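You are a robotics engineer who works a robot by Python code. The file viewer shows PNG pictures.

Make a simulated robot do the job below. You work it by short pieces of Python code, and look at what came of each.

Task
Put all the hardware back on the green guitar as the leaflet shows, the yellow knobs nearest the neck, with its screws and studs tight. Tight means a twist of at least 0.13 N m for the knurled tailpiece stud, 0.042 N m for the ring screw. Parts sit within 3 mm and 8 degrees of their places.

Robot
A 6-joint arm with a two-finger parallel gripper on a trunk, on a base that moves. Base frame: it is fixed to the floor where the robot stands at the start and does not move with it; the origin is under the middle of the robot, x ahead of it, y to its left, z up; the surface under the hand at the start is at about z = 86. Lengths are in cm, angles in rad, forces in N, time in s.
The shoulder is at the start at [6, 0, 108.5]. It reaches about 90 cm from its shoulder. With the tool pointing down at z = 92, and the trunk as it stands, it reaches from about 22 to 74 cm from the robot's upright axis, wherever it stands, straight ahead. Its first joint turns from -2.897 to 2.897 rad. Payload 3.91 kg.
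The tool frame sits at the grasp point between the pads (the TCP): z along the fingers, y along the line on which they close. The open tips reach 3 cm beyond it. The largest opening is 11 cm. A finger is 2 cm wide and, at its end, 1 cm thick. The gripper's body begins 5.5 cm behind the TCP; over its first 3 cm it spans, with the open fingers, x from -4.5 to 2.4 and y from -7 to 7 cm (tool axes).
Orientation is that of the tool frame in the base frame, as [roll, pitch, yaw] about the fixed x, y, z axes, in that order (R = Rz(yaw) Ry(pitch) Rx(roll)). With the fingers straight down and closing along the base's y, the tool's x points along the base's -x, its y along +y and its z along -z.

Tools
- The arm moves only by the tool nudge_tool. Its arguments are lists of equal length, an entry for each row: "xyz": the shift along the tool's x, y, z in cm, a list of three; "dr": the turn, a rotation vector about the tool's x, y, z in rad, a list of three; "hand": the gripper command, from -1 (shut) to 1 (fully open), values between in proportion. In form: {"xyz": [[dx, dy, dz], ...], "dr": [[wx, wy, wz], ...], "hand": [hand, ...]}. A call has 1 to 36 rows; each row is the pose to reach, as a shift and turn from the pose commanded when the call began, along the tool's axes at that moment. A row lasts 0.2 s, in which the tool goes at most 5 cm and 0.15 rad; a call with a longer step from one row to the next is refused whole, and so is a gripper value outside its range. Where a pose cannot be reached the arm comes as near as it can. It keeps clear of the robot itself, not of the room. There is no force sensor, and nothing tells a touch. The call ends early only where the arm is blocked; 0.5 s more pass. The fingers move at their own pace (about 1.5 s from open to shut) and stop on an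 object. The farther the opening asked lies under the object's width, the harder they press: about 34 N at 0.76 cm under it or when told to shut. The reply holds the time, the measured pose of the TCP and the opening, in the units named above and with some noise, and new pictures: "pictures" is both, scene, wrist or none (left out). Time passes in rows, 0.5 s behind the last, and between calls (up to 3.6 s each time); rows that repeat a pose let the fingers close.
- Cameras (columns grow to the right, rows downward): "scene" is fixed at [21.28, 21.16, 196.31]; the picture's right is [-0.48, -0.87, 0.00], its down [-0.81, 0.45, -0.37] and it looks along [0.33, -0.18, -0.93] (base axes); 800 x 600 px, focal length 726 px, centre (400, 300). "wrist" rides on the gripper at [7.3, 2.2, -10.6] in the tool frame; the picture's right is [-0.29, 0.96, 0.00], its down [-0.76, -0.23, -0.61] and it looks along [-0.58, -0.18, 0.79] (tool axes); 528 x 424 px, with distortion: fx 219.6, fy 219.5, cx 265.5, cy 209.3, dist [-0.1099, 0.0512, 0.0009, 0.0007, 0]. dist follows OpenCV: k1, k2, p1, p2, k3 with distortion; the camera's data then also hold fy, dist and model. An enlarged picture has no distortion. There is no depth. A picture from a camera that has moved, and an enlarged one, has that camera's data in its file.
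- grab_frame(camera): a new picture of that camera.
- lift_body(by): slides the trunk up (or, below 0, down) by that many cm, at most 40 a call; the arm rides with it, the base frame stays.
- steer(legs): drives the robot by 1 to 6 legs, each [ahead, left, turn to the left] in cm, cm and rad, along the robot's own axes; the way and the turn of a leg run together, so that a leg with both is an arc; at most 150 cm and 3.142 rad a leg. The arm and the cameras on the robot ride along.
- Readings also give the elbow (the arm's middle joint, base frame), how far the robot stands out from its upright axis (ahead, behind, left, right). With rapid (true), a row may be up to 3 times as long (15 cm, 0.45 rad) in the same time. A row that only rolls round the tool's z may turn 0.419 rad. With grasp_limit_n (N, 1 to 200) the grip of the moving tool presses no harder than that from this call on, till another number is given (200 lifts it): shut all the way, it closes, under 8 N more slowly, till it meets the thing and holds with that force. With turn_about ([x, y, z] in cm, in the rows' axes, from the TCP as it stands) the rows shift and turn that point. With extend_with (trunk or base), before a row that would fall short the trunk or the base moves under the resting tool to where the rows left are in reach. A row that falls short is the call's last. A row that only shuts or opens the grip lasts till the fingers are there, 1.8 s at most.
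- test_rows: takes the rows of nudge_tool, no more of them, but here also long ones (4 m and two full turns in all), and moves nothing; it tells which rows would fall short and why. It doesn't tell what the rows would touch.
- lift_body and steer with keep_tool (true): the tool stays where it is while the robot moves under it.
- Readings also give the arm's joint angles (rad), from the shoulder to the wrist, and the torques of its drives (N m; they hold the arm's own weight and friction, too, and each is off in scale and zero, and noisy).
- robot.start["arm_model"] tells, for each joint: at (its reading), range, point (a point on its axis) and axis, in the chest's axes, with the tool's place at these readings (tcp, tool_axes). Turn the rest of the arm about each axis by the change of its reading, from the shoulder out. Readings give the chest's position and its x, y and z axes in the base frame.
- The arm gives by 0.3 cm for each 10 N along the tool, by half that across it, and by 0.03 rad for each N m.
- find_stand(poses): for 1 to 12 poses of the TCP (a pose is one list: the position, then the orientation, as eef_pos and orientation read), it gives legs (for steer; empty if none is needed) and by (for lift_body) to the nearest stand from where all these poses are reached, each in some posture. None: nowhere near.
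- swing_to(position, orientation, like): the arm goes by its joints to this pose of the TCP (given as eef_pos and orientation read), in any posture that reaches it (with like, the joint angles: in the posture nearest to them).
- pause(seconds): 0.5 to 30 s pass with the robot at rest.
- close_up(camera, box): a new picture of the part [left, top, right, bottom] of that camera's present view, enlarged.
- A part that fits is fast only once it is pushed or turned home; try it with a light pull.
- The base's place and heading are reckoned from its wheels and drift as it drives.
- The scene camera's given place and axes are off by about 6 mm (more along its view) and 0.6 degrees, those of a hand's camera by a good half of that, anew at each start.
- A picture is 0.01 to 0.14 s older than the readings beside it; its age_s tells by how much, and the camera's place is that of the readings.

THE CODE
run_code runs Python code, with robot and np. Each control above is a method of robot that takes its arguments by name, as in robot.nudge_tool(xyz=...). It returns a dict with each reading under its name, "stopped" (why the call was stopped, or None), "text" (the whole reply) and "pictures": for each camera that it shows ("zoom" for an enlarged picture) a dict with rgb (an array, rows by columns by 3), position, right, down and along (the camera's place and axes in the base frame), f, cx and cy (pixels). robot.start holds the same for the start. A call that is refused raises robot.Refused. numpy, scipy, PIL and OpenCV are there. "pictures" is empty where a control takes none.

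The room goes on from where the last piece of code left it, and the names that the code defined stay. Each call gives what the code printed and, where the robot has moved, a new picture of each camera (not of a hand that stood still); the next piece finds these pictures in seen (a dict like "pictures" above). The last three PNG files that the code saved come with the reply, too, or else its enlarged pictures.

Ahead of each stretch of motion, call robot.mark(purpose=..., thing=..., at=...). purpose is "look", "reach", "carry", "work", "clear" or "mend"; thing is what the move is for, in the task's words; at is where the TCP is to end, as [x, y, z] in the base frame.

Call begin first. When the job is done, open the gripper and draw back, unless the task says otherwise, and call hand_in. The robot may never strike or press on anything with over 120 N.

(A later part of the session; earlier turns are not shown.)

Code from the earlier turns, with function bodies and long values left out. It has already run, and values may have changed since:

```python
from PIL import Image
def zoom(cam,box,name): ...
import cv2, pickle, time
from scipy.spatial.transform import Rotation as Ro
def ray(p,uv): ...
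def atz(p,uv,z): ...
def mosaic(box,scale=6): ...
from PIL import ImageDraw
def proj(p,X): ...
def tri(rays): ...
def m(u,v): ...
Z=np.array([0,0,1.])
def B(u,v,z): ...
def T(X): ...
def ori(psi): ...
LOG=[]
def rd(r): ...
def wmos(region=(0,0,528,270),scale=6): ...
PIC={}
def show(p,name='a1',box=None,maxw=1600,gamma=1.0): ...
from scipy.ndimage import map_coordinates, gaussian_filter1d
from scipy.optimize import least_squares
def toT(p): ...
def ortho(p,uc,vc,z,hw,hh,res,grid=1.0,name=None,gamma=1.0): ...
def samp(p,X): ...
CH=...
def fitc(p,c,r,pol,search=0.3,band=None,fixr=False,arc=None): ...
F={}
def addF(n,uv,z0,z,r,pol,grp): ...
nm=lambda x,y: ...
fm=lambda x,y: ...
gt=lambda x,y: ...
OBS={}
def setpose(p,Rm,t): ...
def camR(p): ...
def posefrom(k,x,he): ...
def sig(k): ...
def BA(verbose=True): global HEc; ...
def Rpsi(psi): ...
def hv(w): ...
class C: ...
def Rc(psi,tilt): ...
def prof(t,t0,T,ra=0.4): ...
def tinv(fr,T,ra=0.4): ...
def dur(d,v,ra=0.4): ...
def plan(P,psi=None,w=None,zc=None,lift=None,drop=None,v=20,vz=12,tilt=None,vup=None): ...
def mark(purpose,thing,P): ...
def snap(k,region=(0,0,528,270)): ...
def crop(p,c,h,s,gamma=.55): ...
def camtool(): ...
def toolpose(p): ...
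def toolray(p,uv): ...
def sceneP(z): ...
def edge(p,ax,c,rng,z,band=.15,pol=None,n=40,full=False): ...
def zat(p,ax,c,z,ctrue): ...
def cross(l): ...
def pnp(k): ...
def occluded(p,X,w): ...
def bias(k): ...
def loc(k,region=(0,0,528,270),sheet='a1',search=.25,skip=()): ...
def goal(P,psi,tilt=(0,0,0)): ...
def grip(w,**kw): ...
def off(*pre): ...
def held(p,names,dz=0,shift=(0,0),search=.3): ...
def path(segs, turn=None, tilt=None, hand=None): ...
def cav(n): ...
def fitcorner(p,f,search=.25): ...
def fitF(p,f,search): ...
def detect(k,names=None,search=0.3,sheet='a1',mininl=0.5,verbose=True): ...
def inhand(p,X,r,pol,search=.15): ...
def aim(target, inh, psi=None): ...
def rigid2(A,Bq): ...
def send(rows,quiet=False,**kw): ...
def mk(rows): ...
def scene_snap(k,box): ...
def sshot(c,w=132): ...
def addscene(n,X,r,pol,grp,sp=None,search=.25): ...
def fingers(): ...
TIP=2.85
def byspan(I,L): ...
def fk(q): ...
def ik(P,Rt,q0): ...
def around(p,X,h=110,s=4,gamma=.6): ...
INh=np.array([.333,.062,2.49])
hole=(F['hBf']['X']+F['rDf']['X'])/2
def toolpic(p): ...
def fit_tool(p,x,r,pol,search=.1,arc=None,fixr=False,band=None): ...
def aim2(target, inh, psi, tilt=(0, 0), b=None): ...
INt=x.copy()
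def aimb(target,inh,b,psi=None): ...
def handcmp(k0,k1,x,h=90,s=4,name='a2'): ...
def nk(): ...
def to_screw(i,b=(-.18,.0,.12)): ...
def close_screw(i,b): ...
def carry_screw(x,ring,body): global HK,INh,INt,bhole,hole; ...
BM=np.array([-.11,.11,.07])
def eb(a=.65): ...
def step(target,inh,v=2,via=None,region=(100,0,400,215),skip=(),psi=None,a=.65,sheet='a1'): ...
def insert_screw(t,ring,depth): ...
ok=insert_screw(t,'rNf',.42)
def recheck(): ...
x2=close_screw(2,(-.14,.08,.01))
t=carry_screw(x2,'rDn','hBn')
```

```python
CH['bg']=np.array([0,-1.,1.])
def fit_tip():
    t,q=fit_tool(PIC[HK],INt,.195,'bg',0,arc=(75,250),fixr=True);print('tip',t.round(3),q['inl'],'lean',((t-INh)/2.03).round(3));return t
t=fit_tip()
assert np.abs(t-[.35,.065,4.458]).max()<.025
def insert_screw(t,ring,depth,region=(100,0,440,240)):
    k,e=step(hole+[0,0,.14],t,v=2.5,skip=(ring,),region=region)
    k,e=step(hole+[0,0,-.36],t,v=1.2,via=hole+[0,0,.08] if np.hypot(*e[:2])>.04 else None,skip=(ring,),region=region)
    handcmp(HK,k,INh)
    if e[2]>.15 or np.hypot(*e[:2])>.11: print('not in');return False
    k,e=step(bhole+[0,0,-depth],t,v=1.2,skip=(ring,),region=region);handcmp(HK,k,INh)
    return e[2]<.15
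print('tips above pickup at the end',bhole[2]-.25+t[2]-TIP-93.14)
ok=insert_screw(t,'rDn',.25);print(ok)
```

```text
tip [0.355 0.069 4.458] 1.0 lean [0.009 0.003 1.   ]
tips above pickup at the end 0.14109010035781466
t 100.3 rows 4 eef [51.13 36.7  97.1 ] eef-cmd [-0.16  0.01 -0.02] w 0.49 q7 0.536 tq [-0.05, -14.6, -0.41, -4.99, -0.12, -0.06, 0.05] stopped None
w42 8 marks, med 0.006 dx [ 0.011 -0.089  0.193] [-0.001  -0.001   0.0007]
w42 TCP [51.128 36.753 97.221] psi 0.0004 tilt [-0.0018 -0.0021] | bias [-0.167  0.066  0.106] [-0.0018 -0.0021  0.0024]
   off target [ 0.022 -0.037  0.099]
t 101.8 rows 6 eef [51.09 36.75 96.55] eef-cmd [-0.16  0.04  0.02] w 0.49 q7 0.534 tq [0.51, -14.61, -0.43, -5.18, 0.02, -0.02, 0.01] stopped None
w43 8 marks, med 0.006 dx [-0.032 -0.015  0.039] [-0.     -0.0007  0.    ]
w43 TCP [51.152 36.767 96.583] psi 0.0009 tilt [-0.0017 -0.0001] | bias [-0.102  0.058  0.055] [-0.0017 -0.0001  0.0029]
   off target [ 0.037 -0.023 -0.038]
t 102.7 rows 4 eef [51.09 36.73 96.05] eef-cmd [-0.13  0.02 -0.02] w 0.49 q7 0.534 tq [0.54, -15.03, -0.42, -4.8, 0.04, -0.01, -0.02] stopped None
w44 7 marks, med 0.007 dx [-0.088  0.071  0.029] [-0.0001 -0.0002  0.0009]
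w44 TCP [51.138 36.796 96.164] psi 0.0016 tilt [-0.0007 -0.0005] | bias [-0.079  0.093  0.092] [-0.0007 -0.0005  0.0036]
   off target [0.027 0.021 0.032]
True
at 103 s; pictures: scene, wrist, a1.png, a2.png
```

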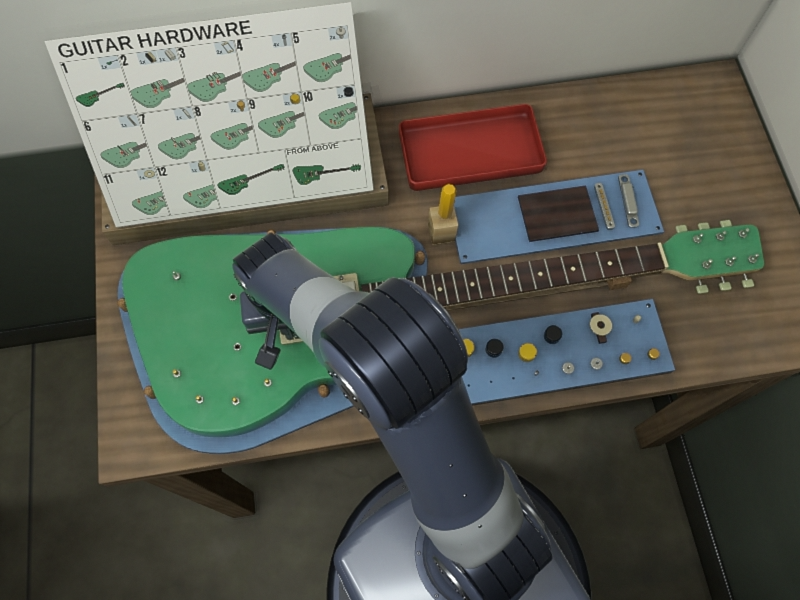

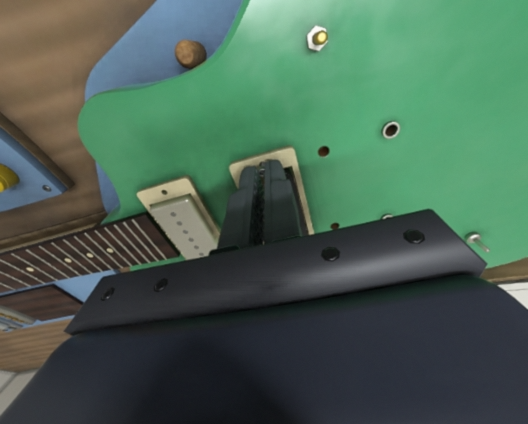

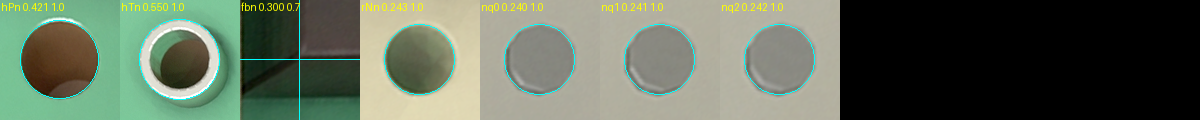

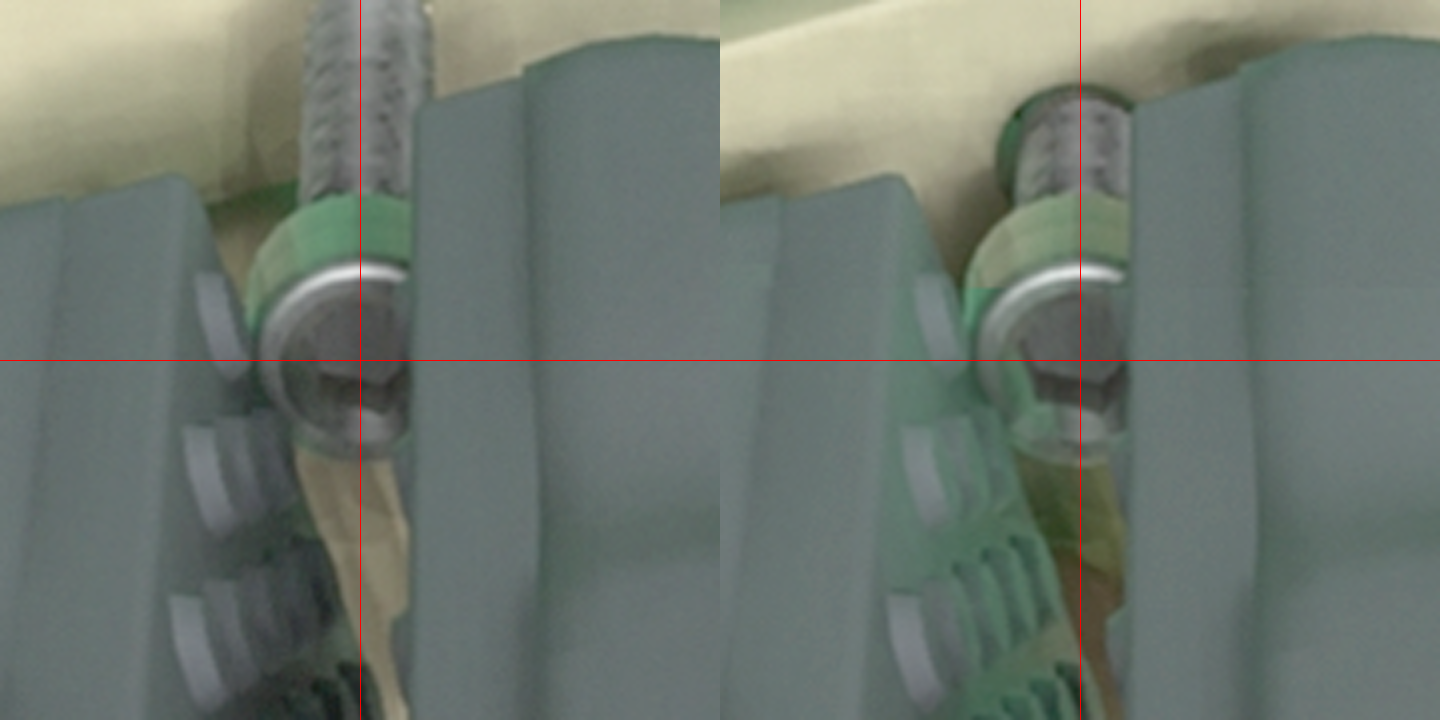

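```python
mark('clear','ring screw',C.P+[0,0,3])
r=grip(2.0)
off('rDn')
F['mh2']=dict(X=np.array([*F['scr2']['X'][:2]-[0,.006],88.284]),r=.205,pol='d',grp='nmat',on=True)
e=to_screw(3,b=(-.12,.11,.03))
recheck()
```

```text
t 103.5 rows 1 eef [51.21 36.86 95.98] eef-cmd [-0.01  0.16 -0.09] w 1.99 q7 0.538 tq [-0.13, -14.74, -0.33, -4.81, -0.06, -0.02, 0.05] stopped None
t 107.8 rows 17 eef [40.88  1.49 92.17] eef-cmd [0.05 0.06 0.15] w 1.99 q7 -0.536 tq [0.22, -10.81, -0.48, -3.07, -0.02, 0.07, 0.06] stopped None
w45 5 marks, med 0.003 dx [-0.057 -0.064  0.057] [ 0.0004  0.0001 -0.0014]
w45 TCP [40.794  1.523 92.052] psi 0.0011 tilt [-0.0006 -0.0005] | bias [-0.04   0.09   0.032] [-0.0006 -0.0035  0.0031]
fingers off [ 0.081 -0.006  0.002]
rNn moved [0. 0. 0.] off hole [-0.007 -0.01   0.6  ] 1.0
nq moved [-0.     0.003  0.   ] [ 0.005 -0.003  0.   ]
yk moved [-0.  0.  0.] [ 0.001 -0.     0.   ]
yc moved [0.002 0.001 0.   ] [-0.001  0.001  0.   ]
at 108 s; pictures: scene, wrist, a1.png, a3.png
```

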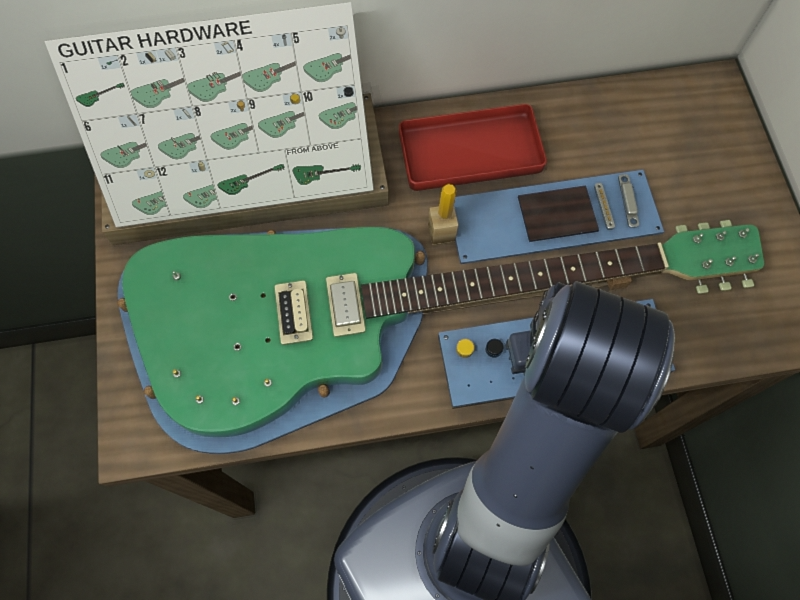

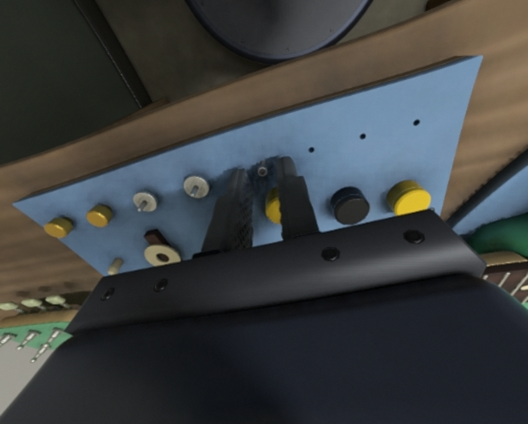

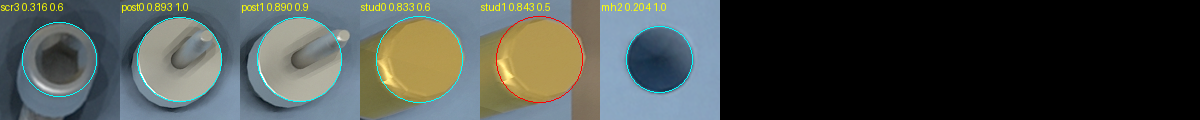

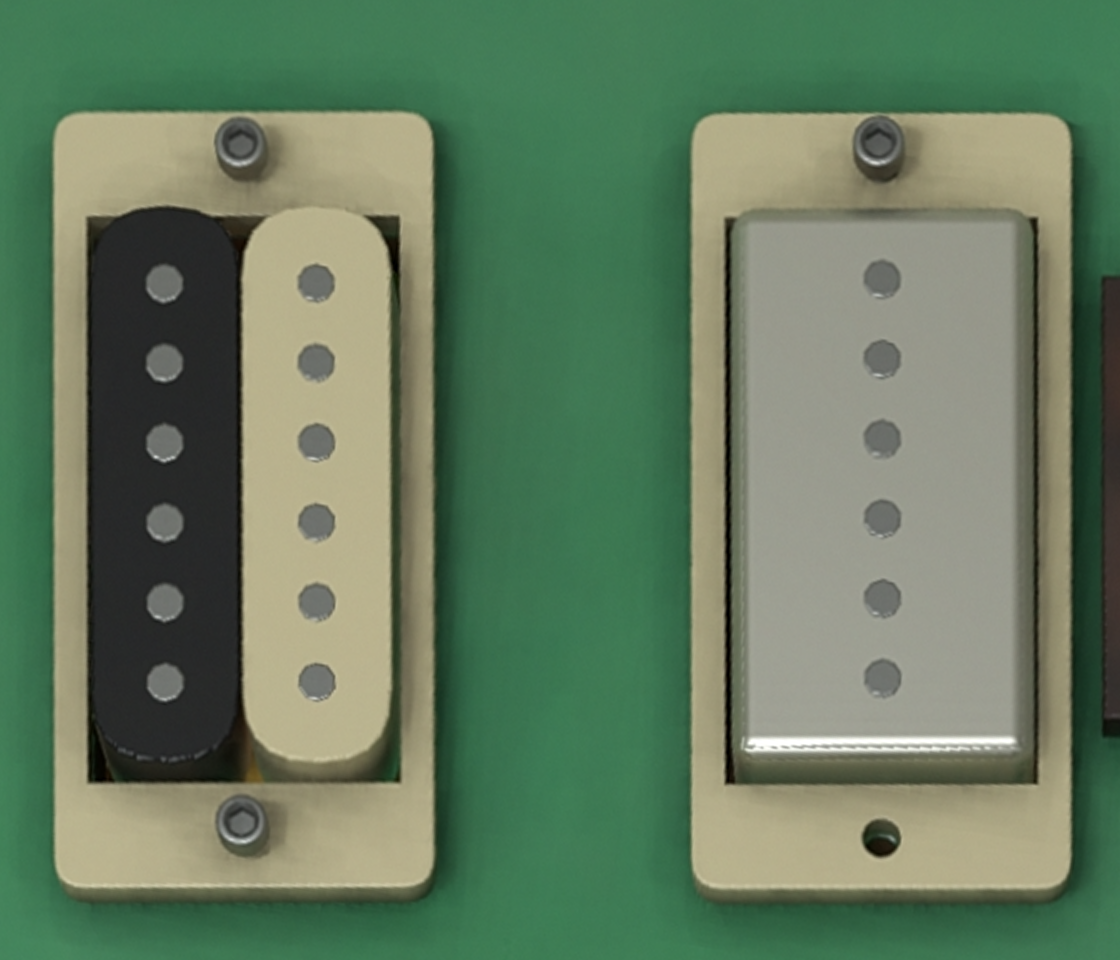

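```python
r=grip(0);off('scr3')
p=loc(nk(),region=(0,80,440,290));x3=(F['scr3']['X']-C.Pt)@C.Rt;print(x3.round(3))
assert .4<LOG[-1]['grip_width']<.6
t=carry_screw(x3,'rNn','hNn')
t=fit_tip()
```

```text
t 108.6 rows 1 eef [40.9   1.46 91.98] eef-cmd [ 0.06  0.03 -0.04] w 0.5 q7 -0.534 tq [0.34, -10.94, -0.45, -3.66, -0.01, 0.01, 0.01] stopped None
w46 6 marks, med 0.002 dx [-0.073 -0.014 -0.166] [0.001  0.0008 0.0008]
w46 TCP [40.838  1.59  91.947] psi 0.0007 tilt [-0.0003  0.0011] | bias [ 0.004  0.156 -0.073] [-0.0003 -0.0019  0.0027]
[ 0.442 -0.     2.373]
t 112.4 rows 17 eef [51.25 28.77 97.53] eef-cmd [-0.11  0.05 -0.26] w 0.5 q7 0.349 tq [0.49, -12.95, -0.38, -5.32, 0.0, 0.06, -0.02] stopped None
w47 12 marks, med 0.002 dx [-0.115 -0.113  0.051] [-0.0007  0.0004 -0.0012]
w47 TCP [51.242 28.913 97.676] psi 0.0004 tilt [-0.0024  0.0014] | bias [-0.114  0.191 -0.109] [-0.0024  0.0014  0.0024]
tip [0.331 0.189 4.403] 0.18771573817150367 0.5777777777777777 lean [-0.055  0.063  1.   ]
tip off [0.141 0.247 0.751]
tip [0.357 0.02  4.403] 0.5444444444444444 lean [-0.042 -0.021  1.   ]
at 112 s; pictures: scene, wrist, a1.png, a2.png
```

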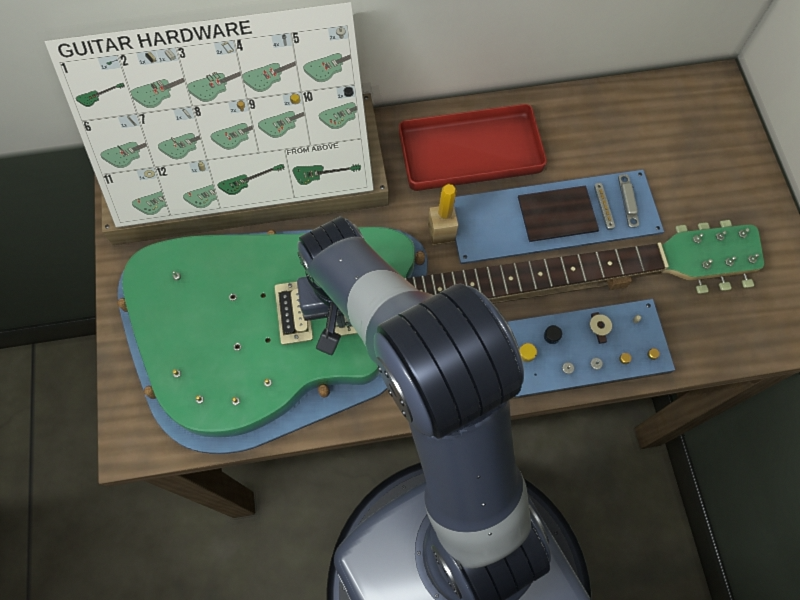

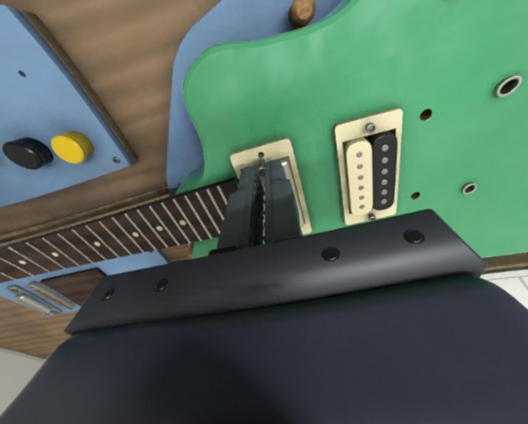

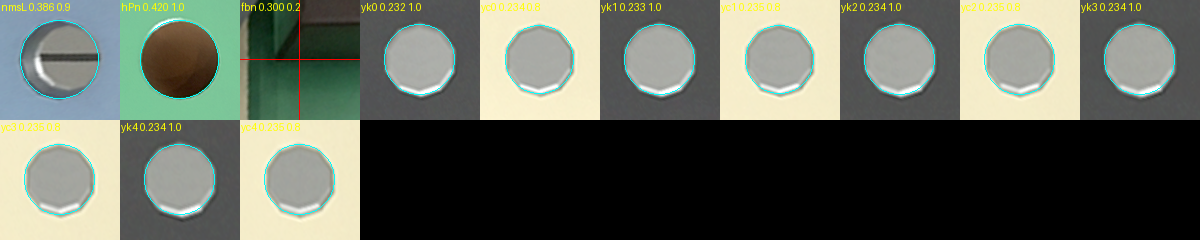

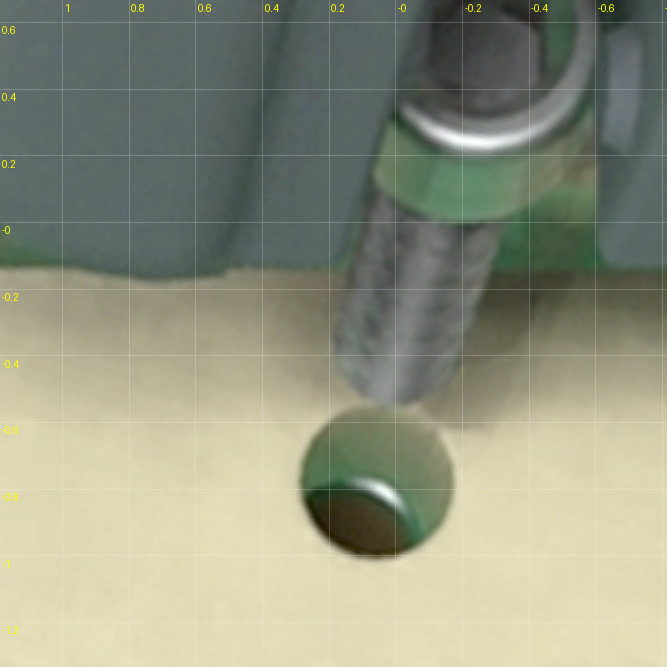

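```python
t=np.array([.355,-.008,4.403]);ring='rNn';reg=(100,0,480,240)
g=aim2(hole+[0,0,.16],t,0.,(.032,.032),b=eb())
r=send(plan(**g,v=2.5));k=nk();p=loc(k,region=reg,skip=(ring,));e=C.Pt+C.Rt@t-hole;print(e.round(3))
Image.fromarray(around(p,hole,h=110,s=4)).save('a3.png')
k,e=step(hole+[0,0,-.36],t,v=1.2,via=hole+[0,0,.08] if np.hypot(*e[:2])>.04 else None,skip=(ring,),region=reg)
handcmp(HK,k,INh)
```

```text
t 113.4 rows 4 eef [51.29 28.66 97.13] eef-cmd [-0.09  0.11  0.01] w 0.5 q7 0.286 tq [0.64, -12.99, -0.4, -5.08, 0.09, 0.14, -0.01] stopped None
w48 15 marks, med 0.005 dx [-0.166 -0.016 -0.086] [-0.0008 -0.0005 -0.0002]
w48 TCP [51.208 28.738 97.14 ] psi 0.0008 tilt [0.031  0.0268] | bias [-0.164  0.188  0.023] [-0.0033 -0.0039  0.0032]
[-0.029  0.021  0.227]
t 114.8 rows 5 eef [51.3  28.69 96.51] eef-cmd [-0.08  0.13 -0.  ] w 0.5 q7 0.284 tq [-0.1, -13.25, -0.28, -5.09, 0.01, 0.11, 0.05] stopped None
w49 11 marks, med 0.003 dx [-0.095 -0.073 -0.019] [-0.0008  0.0006 -0.0011]
w49 TCP [51.254 28.699 96.478] psi 0.0010 tilt [0.0326 0.0262] | bias [-0.128  0.143 -0.035] [-0.0017 -0.0044  0.0034]
   off target [ 0.019 -0.011 -0.074]
at 115 s; pictures: scene, wrist, a3.png, a1.png, a2.png
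```

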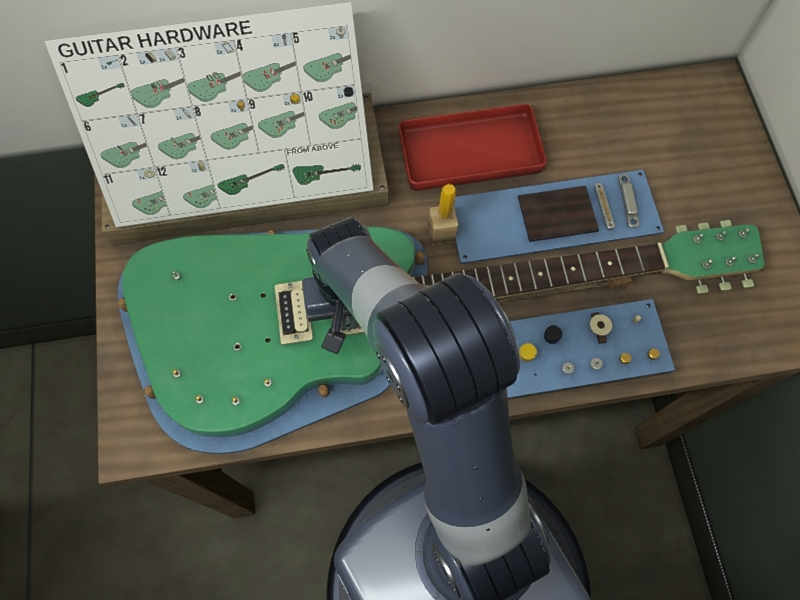

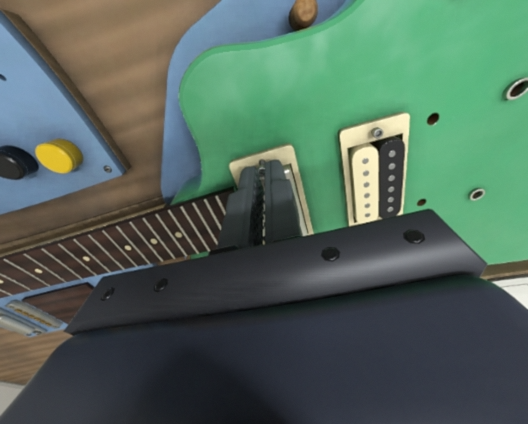

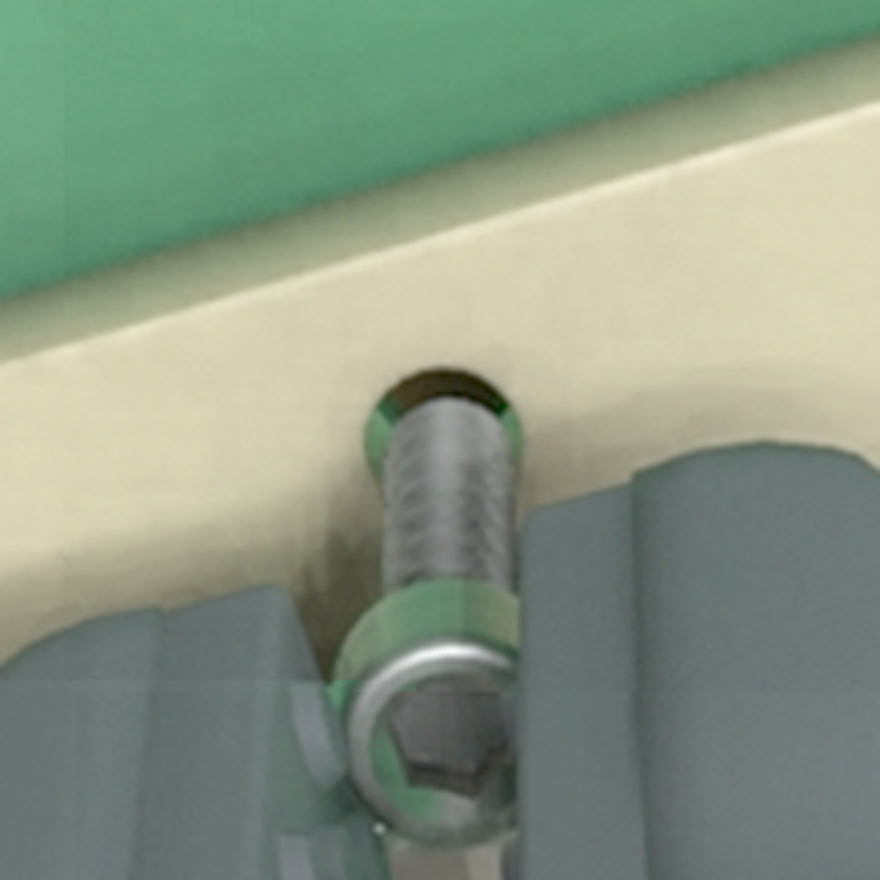

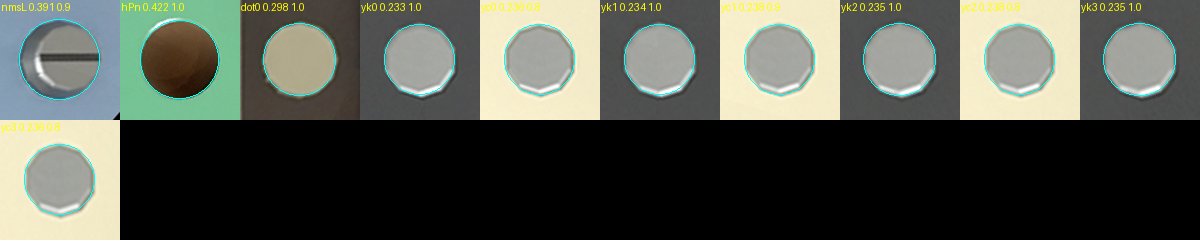

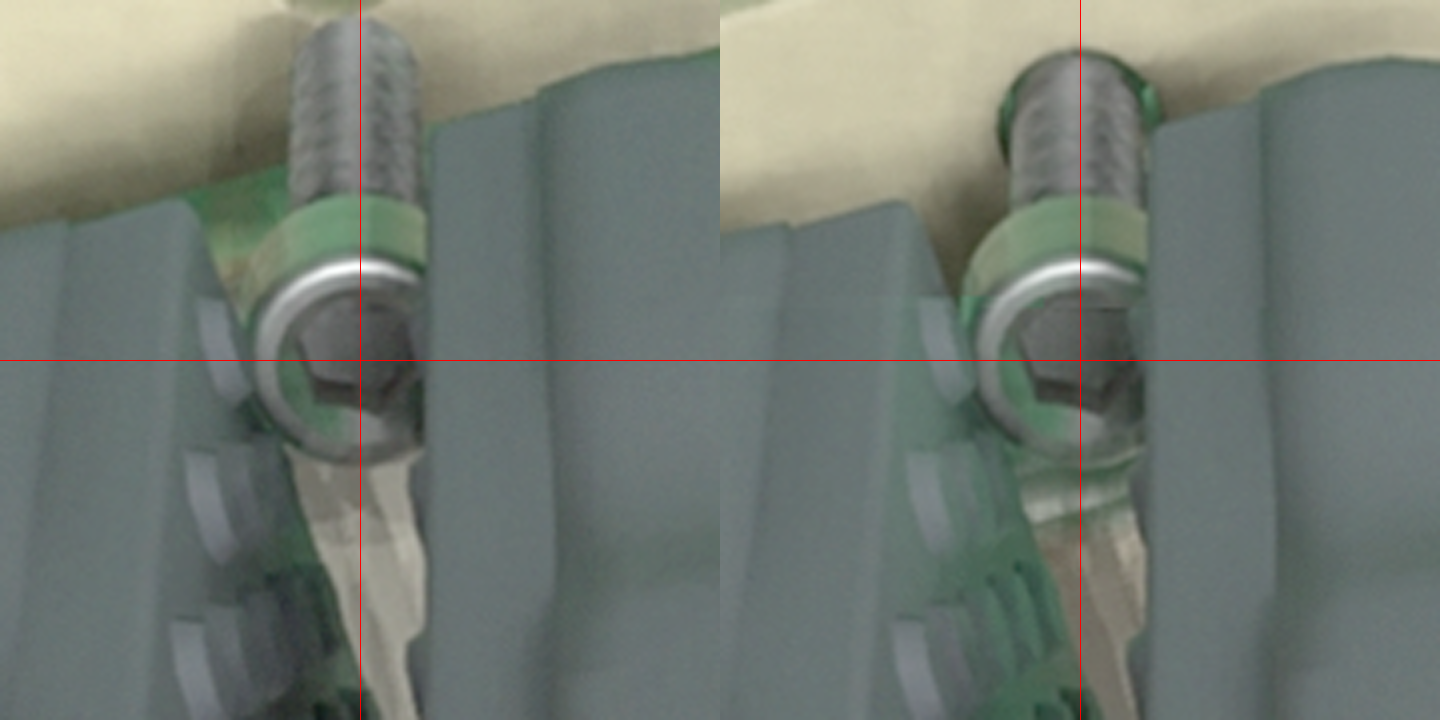

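```python
k,e=step(bhole+[0,0,-.17],t,v=1.2,skip=(ring,),region=reg);handcmp(HK,k,INh)
assert e[2]<.12
mark('clear','ring screw',C.P+[0,0,3])
r=grip(2.0);off('rNn')
p=loc(nk(),region=reg,sheet=None)
Image.fromarray(ortho(p,*F['hNn']['X'][:2],93.19,1.2,1.2,.004,grid=.2)).save('a1.png');print(F['hNn']['X'])
sp=sshot(np.array([67.5,11,96]))
def drv_meas(p,zs,ax):
    out=[]
    for z in zs:
        c=np.array([ax[0]+ax[2]*(z-96),ax[1]+ax[3]*(z-96),z]);d=c-p['position'];d[2]=0;d/=np.linalg.norm(d);n=np.array([-d[1],d[0],0])
        s=np.linspace(-1.7,1.7,341);X=c+s[None,:,None]*n+np.linspace(-.1,.1,5)[:,None,None]*Z
        q=proj(p,X.reshape(-1,3));H,W=p['rgb'].shape[:2]
        if q.min()<5 or q[:,0].max()>W-5 or q[:,1].max()>H-5: continue
        a=samp(p,X).mean(0);y=(np.minimum(a[:,0],a[:,1]*1.3)-a[:,2])/(a.max(1)+8);m_=y>.66
        if not m_[170]: continue
        i=170;j=170
        while i>0 and m_[i-1]: i-=1
        while j<340 and m_[j+1]: j+=1
        w=s[j]-s[i]
        if 1.9<w<2.35: out.append((n,c+n*(s[i]+s[j])/2,w))
    return out
ax=np.array([67.55,11.0,0,0])
for it in range(2):
    M=[]
    for k,pp in [('s',sp)]+[(k,PIC[k]) for k in('w2','w8','w9','w27','w28','w35','w36')]:
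        o=drv_meas(pp,np.arange(93.4,99.6,.4),ax);M+=o
        if it: print(k,len(o),np.round([x[2] for x in o],2),np.round([x[0]@(x[1]-[ax[0]+ax[2]*(x[1][2]-96),ax[1]+ax[3]*(x[1][2]-96),x[1][2]]) for x in o],2))
    A=np.array([[n[0],n[1],n[0]*(c[2]-96),n[1]*(c[2]-96)] for n,c,w in M]);bb=np.array([n@c for n,c,w in M])
    ax=least_squares(lambda x:A@x-bb,ax,loss='cauchy',f_scale=.02).x;print(ax)
DAX=ax
Image.fromarray(np.hstack([ortho(sp,67.55,11,z_,3,3,.01) for z_ in(100.9,92.1)])).save('a3.png')
```

```text
t 115.8 rows 4 eef [51.24 28.58 96.08] eef-cmd [-0.12  0.   -0.06] w 0.5 q7 0.284 tq [0.37, -13.73, -0.38, -4.99, 0.03, 0.0, 0.04] stopped None
w50 10 marks, med 0.004 dx [-0.02  -0.111 -0.083] [ 0.0005 -0.0001 -0.001 ]
w50 TCP [51.201 28.744 96.191] psi 0.0011 tilt [0.0319 0.0284] | bias [-0.159  0.161  0.05 ] [-0.0024 -0.0023  0.0036]
   off target [-0.046  0.026  0.049]
t 116.4 rows 1 eef [51.24 28.59 96.12] eef-cmd [-0.12  0.01 -0.02] w 2.0 q7 0.286 tq [-0.34, -13.48, -0.54, -4.54, 0.07, -0.03, 0.08] stopped None
w51 15 marks, med 0.006 dx [-0.029 -0.122 -0.186] [ 0.0012  0.0001 -0.0005]
w51 TCP [51.179 28.766 96.126] psi 0.0016 tilt [0.0321 0.0287] | bias [-0.18   0.182 -0.015] [-0.0023 -0.002   0.004 ]
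[50.76861632 28.85187916 91.92275074]
[67.50341753 10.95666005 -0.05234759 -0.01430945]
s 11 [1.95 2.07 2.13 2.14 2.15 2.15 2.16 2.17 2.17 2.18 2.18] [ 0.09  0.03 -0.    0.    0.    0.01  0.    0.    0.01  0.01  0.01]
w2 6 [2.03 2.2  2.2  2.21 2.21 2.23] [-0.01  0.06  0.04  0.02 -0.01 -0.03]
w8 0 [] []
w9 0 [] []
w27 0 [] []
w28 0 [] []
w35 0 [] []
w36 0 [] []
[67.47938859 10.97031337 -0.00405233 -0.02919733]
at 116 s; pictures: scene, wrist, a2.png, a1.png, a3.png
```

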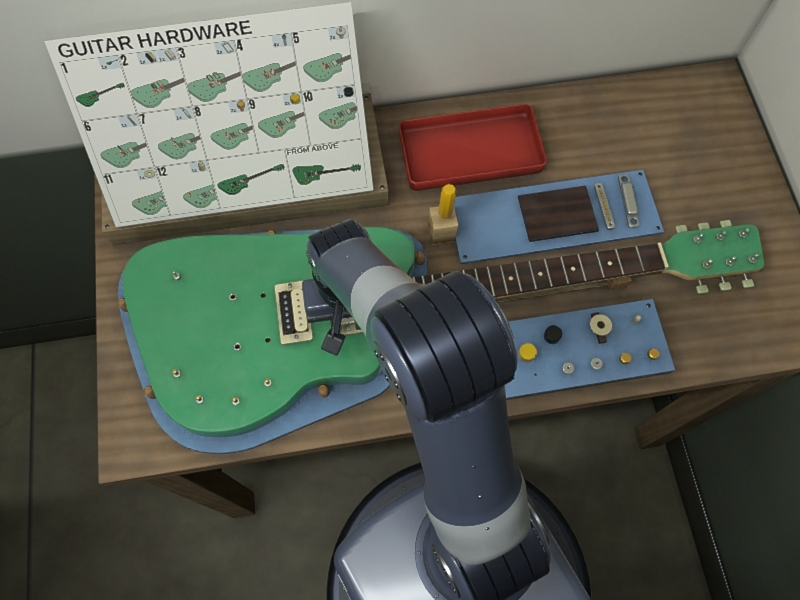

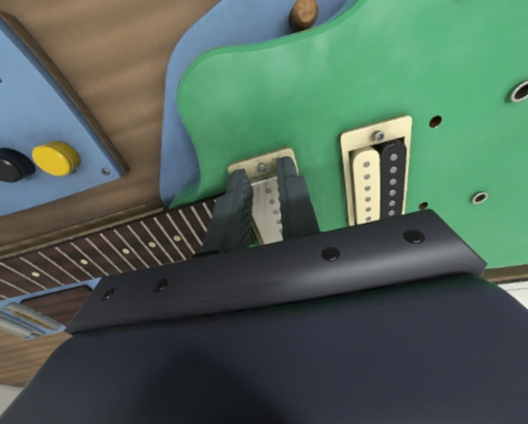

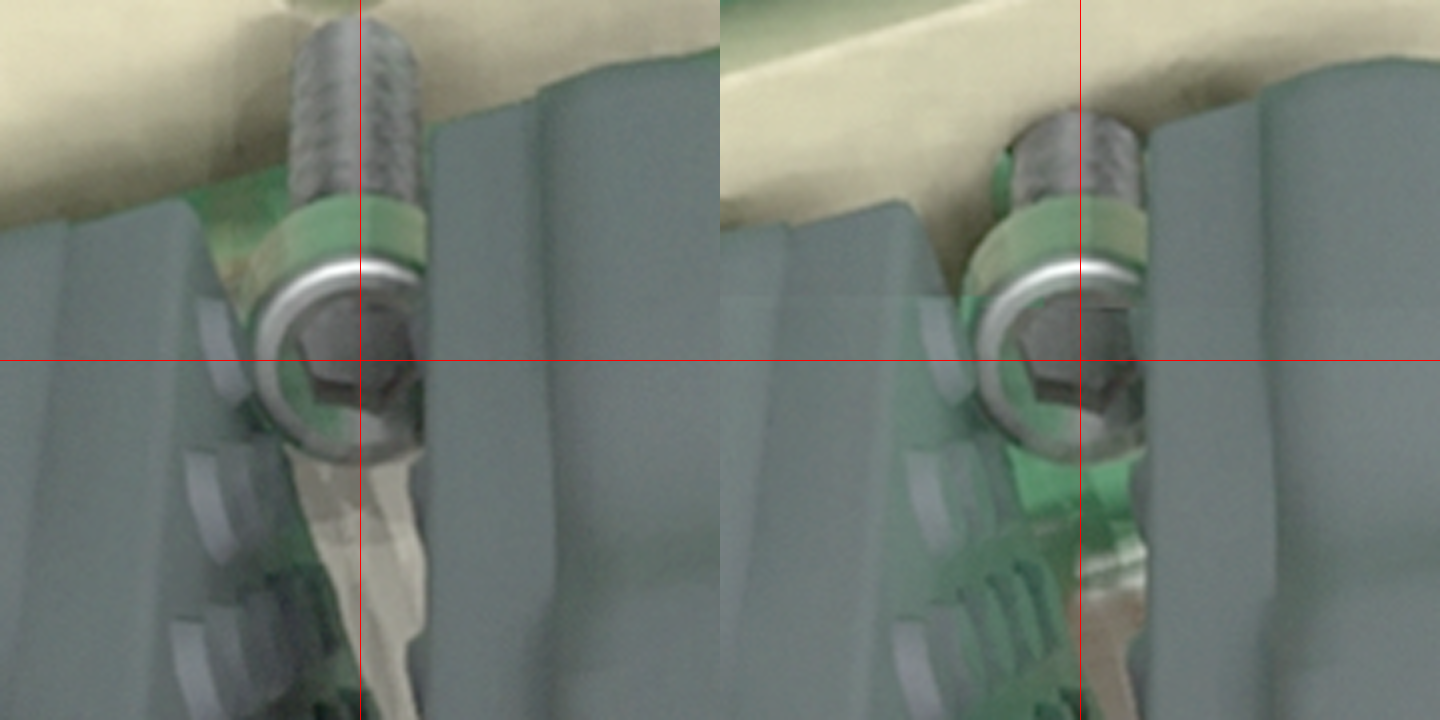

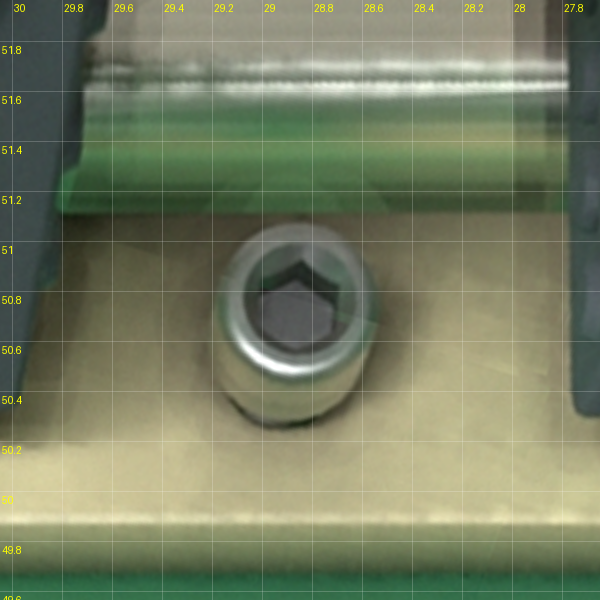

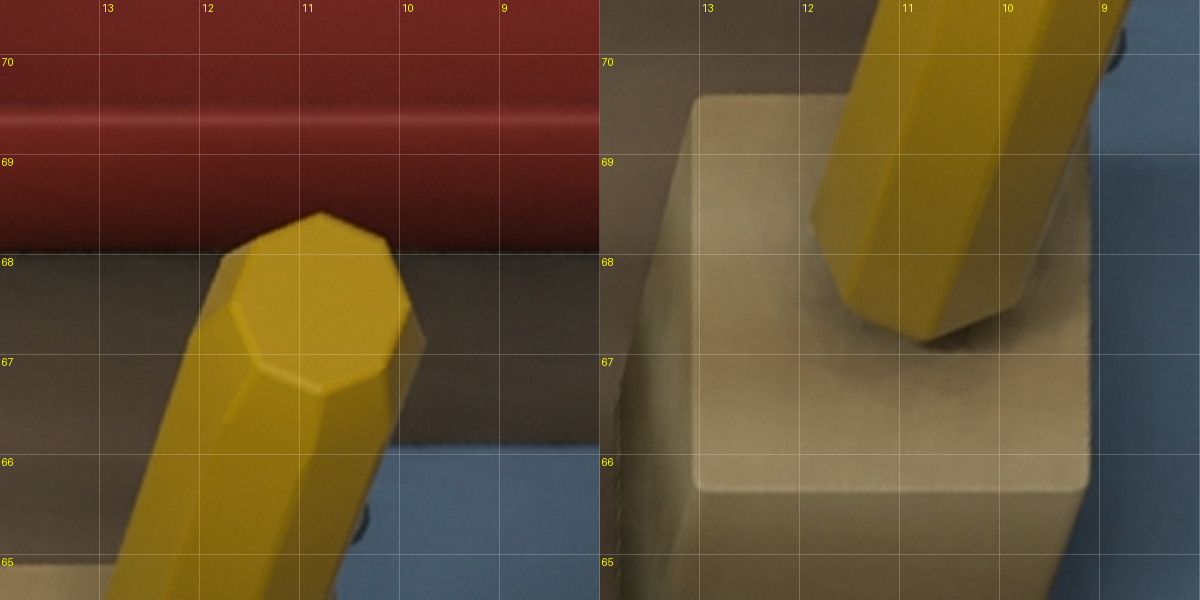

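```python
def drv_edges(x):
    u,v,a,b_,yaw,R_,zb=x
    ang=yaw+np.arange(8)*np.pi/4;Rm=Ro.from_rotvec([-b_,a,0]).as_matrix()
    ring=lambda z,r:np.array([u,v,96])+np.stack([r*np.cos(ang),r*np.sin(ang),0*ang+z-96],1)@Rm.T
    return ring(zb,R_),ring(100.1,R_),ring(100.95,.9)
def overlay(p,segs,c,h,s):
    c=np.round(proj(p,c)).astype(int);H,W=p['rgb'].shape[:2];c=np.clip(c,[h,h],[W-h,H-h]);im=crop(p,c,h,s,.7).copy()
    for A,Bq in segs:
        a,b_=(proj(p,np.array([A,Bq]))-(c-h))*s
        cv2.line(im,tuple(np.round(a*16-8).astype(int)),tuple(np.round(b_*16-8).astype(int)),(255,0,255),1,cv2.LINE_AA,4)
    return im
def drv_segs(x):
    r0,r1,r2=drv_edges(x);return [(r0[i],r0[(i+1)%8]) for i in range(8)]+[(r0[i],r1[i]) for i in range(8)]+[(r2[i],r2[(i+1)%8]) for i in range(8)]
x=[*DAX,0.0,1.12,93.45]
ims=[overlay(PIC['w2'],drv_segs(x),[67.5,11,94],200,1.5),overlay(PIC['w8'],drv_segs(x),[67.5,11,94],300,1),overlay(PIC['w27'],drv_segs(x),[67.5,11,94],200,1.5),overlay(sp,drv_segs(x),[67.5,11,97],150,2)]
Image.fromarray(np.vstack([np.hstack(ims[:2]),np.hstack(ims[2:])])).save('a1.png')
```

```text
at 116 s; pictures: a1.png
```

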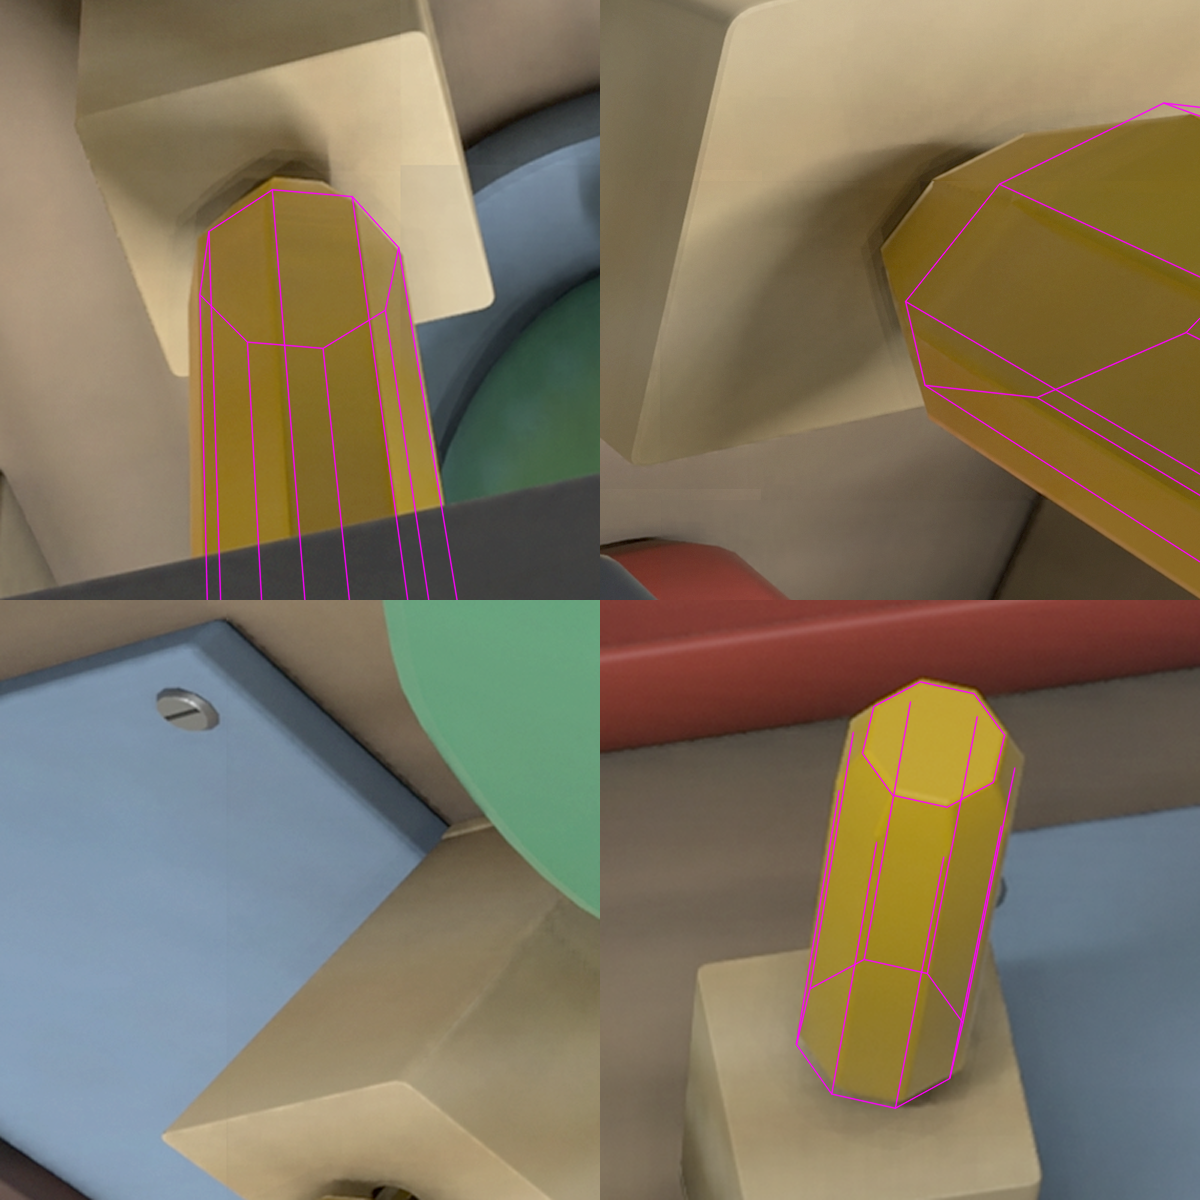

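```python
def drv_meas(p,zs,ax,half=1.13,band=.25):
    out=[]
    for z in zs:
        c=np.array([ax[0]+ax[2]*(z-96),ax[1]+ax[3]*(z-96),z]);d=c-p['position'];d[2]=0;d/=np.linalg.norm(d);n=np.array([-d[1],d[0],0]);es=[]
        for sg in(-1,1):
            s=half+np.linspace(-band,band,61);X=c+sg*s[None,:,None]*n+np.linspace(-.12,.12,7)[:,None,None]*Z
            q=proj(p,X.reshape(-1,3));H,W=p['rgb'].shape[:2]
            if q.min()<5 or q[:,0].max()>W-5 or q[:,1].max()>H-5: break
            a=samp(p,X).mean(0);dist=np.linalg.norm(a-a[-6:].mean(0),axis=1);thr=min(.5*dist.max(),12)
            j=np.nonzero(dist>thr)[0]
            if len(j)==0 or j[-1]>57: break
            j=j[-1];es.append(s[j]+(dist[j]-thr)/(dist[j]-dist[j+1])*(s[1]-s[0]))
        if len(es)==2: out.append((n,c+n*(es[1]-es[0])/2,es[0]+es[1]))
    return out
def drv_fit(views,ax):
    for it in range(2):
        M=[]
        for k,pp,zs in views:
            o=drv_meas(pp,zs,ax);M+=o
            if it: print(k,np.round([x[1][2] for x in o],1),np.round([x[2] for x in o],2),np.round([x[0]@(x[1]-[ax[0]+ax[2]*(x[1][2]-96),ax[1]+ax[3]*(x[1][2]-96),x[1][2]]) for x in o],2))
        A=np.array([[n[0],n[1],n[0]*(c[2]-96),n[1]*(c[2]-96)] for n,c,w in M]);bb=np.array([n@c for n,c,w in M])
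        ax=least_squares(lambda x:A@x-bb,ax,loss='cauchy',f_scale=.015).x
    print(ax);return ax
VIEWS=[('s',sp,np.arange(94.2,99.8,.4)),('w2',PIC['w2'],np.arange(94,97.3,.3)),('w8',PIC['w8'],np.arange(93.8,95,.2))]
DAX=drv_fit(VIEWS,np.array([67.55,10.96,0,-.029]))
```

```text
s [94.2 94.6 95.  95.4 95.8 96.2 96.6 97.  97.4 97.8 98.2 98.6 99.  99.4] [2.32 2.37 2.23 2.61 2.41 2.33 2.31 2.34 2.4  2.36 2.31 2.31 2.44 2.32] [-0.03 -0.06  0.03 -0.03 -0.06 -0.02  0.   -0.01 -0.04 -0.02  0.01  0.02 -0.05  0.02]
w2 [94.  94.3 94.6 95.2 95.5 95.8 96.1 96.4 96.7 97. ] [2.42 2.43 2.48 2.52 2.41 2.5  2.46 2.52 2.47 2.4 ] [ 0.02  0.01  0.04 -0.07 -0.01  0.04  0.02  0.05  0.02 -0.02]
w8 [] [] []
[67.47017665 10.91551424 -0.00680535 -0.01545319]
at 116 s; pictures: none, as the robot has not moved
```

```python
def upright(p,c,z0,z1,hw,res=.01,gamma=.7):
    d=np.array(c)-p['position'];d[2]=0;d/=np.linalg.norm(d);n=np.array([d[1],-d[0],0])
    s=np.arange(-hw,hw,res)+res/2;zz=np.arange(z1,z0,-res)-res/2
    X=np.array([c[0],c[1],0])+s[None,:,None]*n+zz[:,None,None]*Z
    im=samp(p,X);raw=im.copy();im=Image.fromarray((255*(np.clip(im,0,255)/255)**gamma).astype(np.uint8));dr=ImageDraw.Draw(im,'RGBA')
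    for z in np.arange(np.ceil(z0),z1): dr.line([0,(z1-z)/res,2*hw/res,(z1-z)/res],fill=(255,255,255,60));dr.text((1,(z1-z)/res),'%g'%z,fill=(255,0,255))
    for x in np.arange(-np.floor(hw),hw): dr.line([(x+hw)/res,0,(x+hw)/res,(z1-z0)/res],fill=(255,255,255,60))
    return np.array(im),raw,s,zz,n
ims=[];M=[]
for k,pp,zs in [('s',sp,np.arange(94.4,99.8,.4)),('w2',PIC['w2'],np.arange(94.2,97.1,.3)),('w8',PIC['w8'],np.arange(94.0,95.1,.2))]:
    im,raw,s,zz,n=upright(pp,[67.5,10.95,96],91,102.5,2);ims.append(im);row=[]
    for z in zs:
        i=np.argmin(abs(zz-z));a=raw[i-4:i+5].mean(0);g=np.linalg.norm(gaussian_filter1d(a,1.5,axis=0,order=1),axis=1)
        l=s[70+g[70:105].argmax()];r_=s[298+g[298:335].argmax()];row.append((round(z,1),round(l,2),round(r_,2)))
    print(k,n.round(3),[tuple(map(float,x)) for x in row])
Image.fromarray(np.hstack(ims)).save('a1.png')
```

```text
s [-0.292 -0.956  0.   ] [(94.4, -1.12, 1.09), (94.8, -1.12, 1.1), (95.2, -1.1, 1.11), (95.6, -1.11, 1.3), (96.0, -1.1, 1.23), (96.4, -1.09, 1.15), (96.8, -1.08, 1.16), (97.2, -1.07, 1.26), (97.6, -1.06, 1.29), (98.0, -1.05, 1.19), (98.4, -1.04, 1.21), (98.8, -1.04, 1.22), (99.2, -1.02, 1.24), (99.6, -1.01, 1.25)]
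w2 [ 0.985 -0.175  0.   ] [(94.2, -1.16, 1.19), (94.5, -1.15, 1.19), (94.8, -1.17, 1.19), (95.1, -1.17, 1.19), (95.4, -1.17, 1.09), (95.7, -1.17, 1.09), (96.0, -1.17, 1.09), (96.3, -1.17, 1.09), (96.6, -1.17, 1.1), (96.9, -1.17, 1.1)]
w8 [ 0.796 -0.605  0.   ] [(94.0, -1.29, 1.23), (94.2, -1.29, 1.23), (94.4, -1.29, 1.24), (94.6, -1.29, 1.24), (94.8, -1.29, 1.24), (95.0, -1.29, 1.24)]
at 116 s; pictures: a1.png
```

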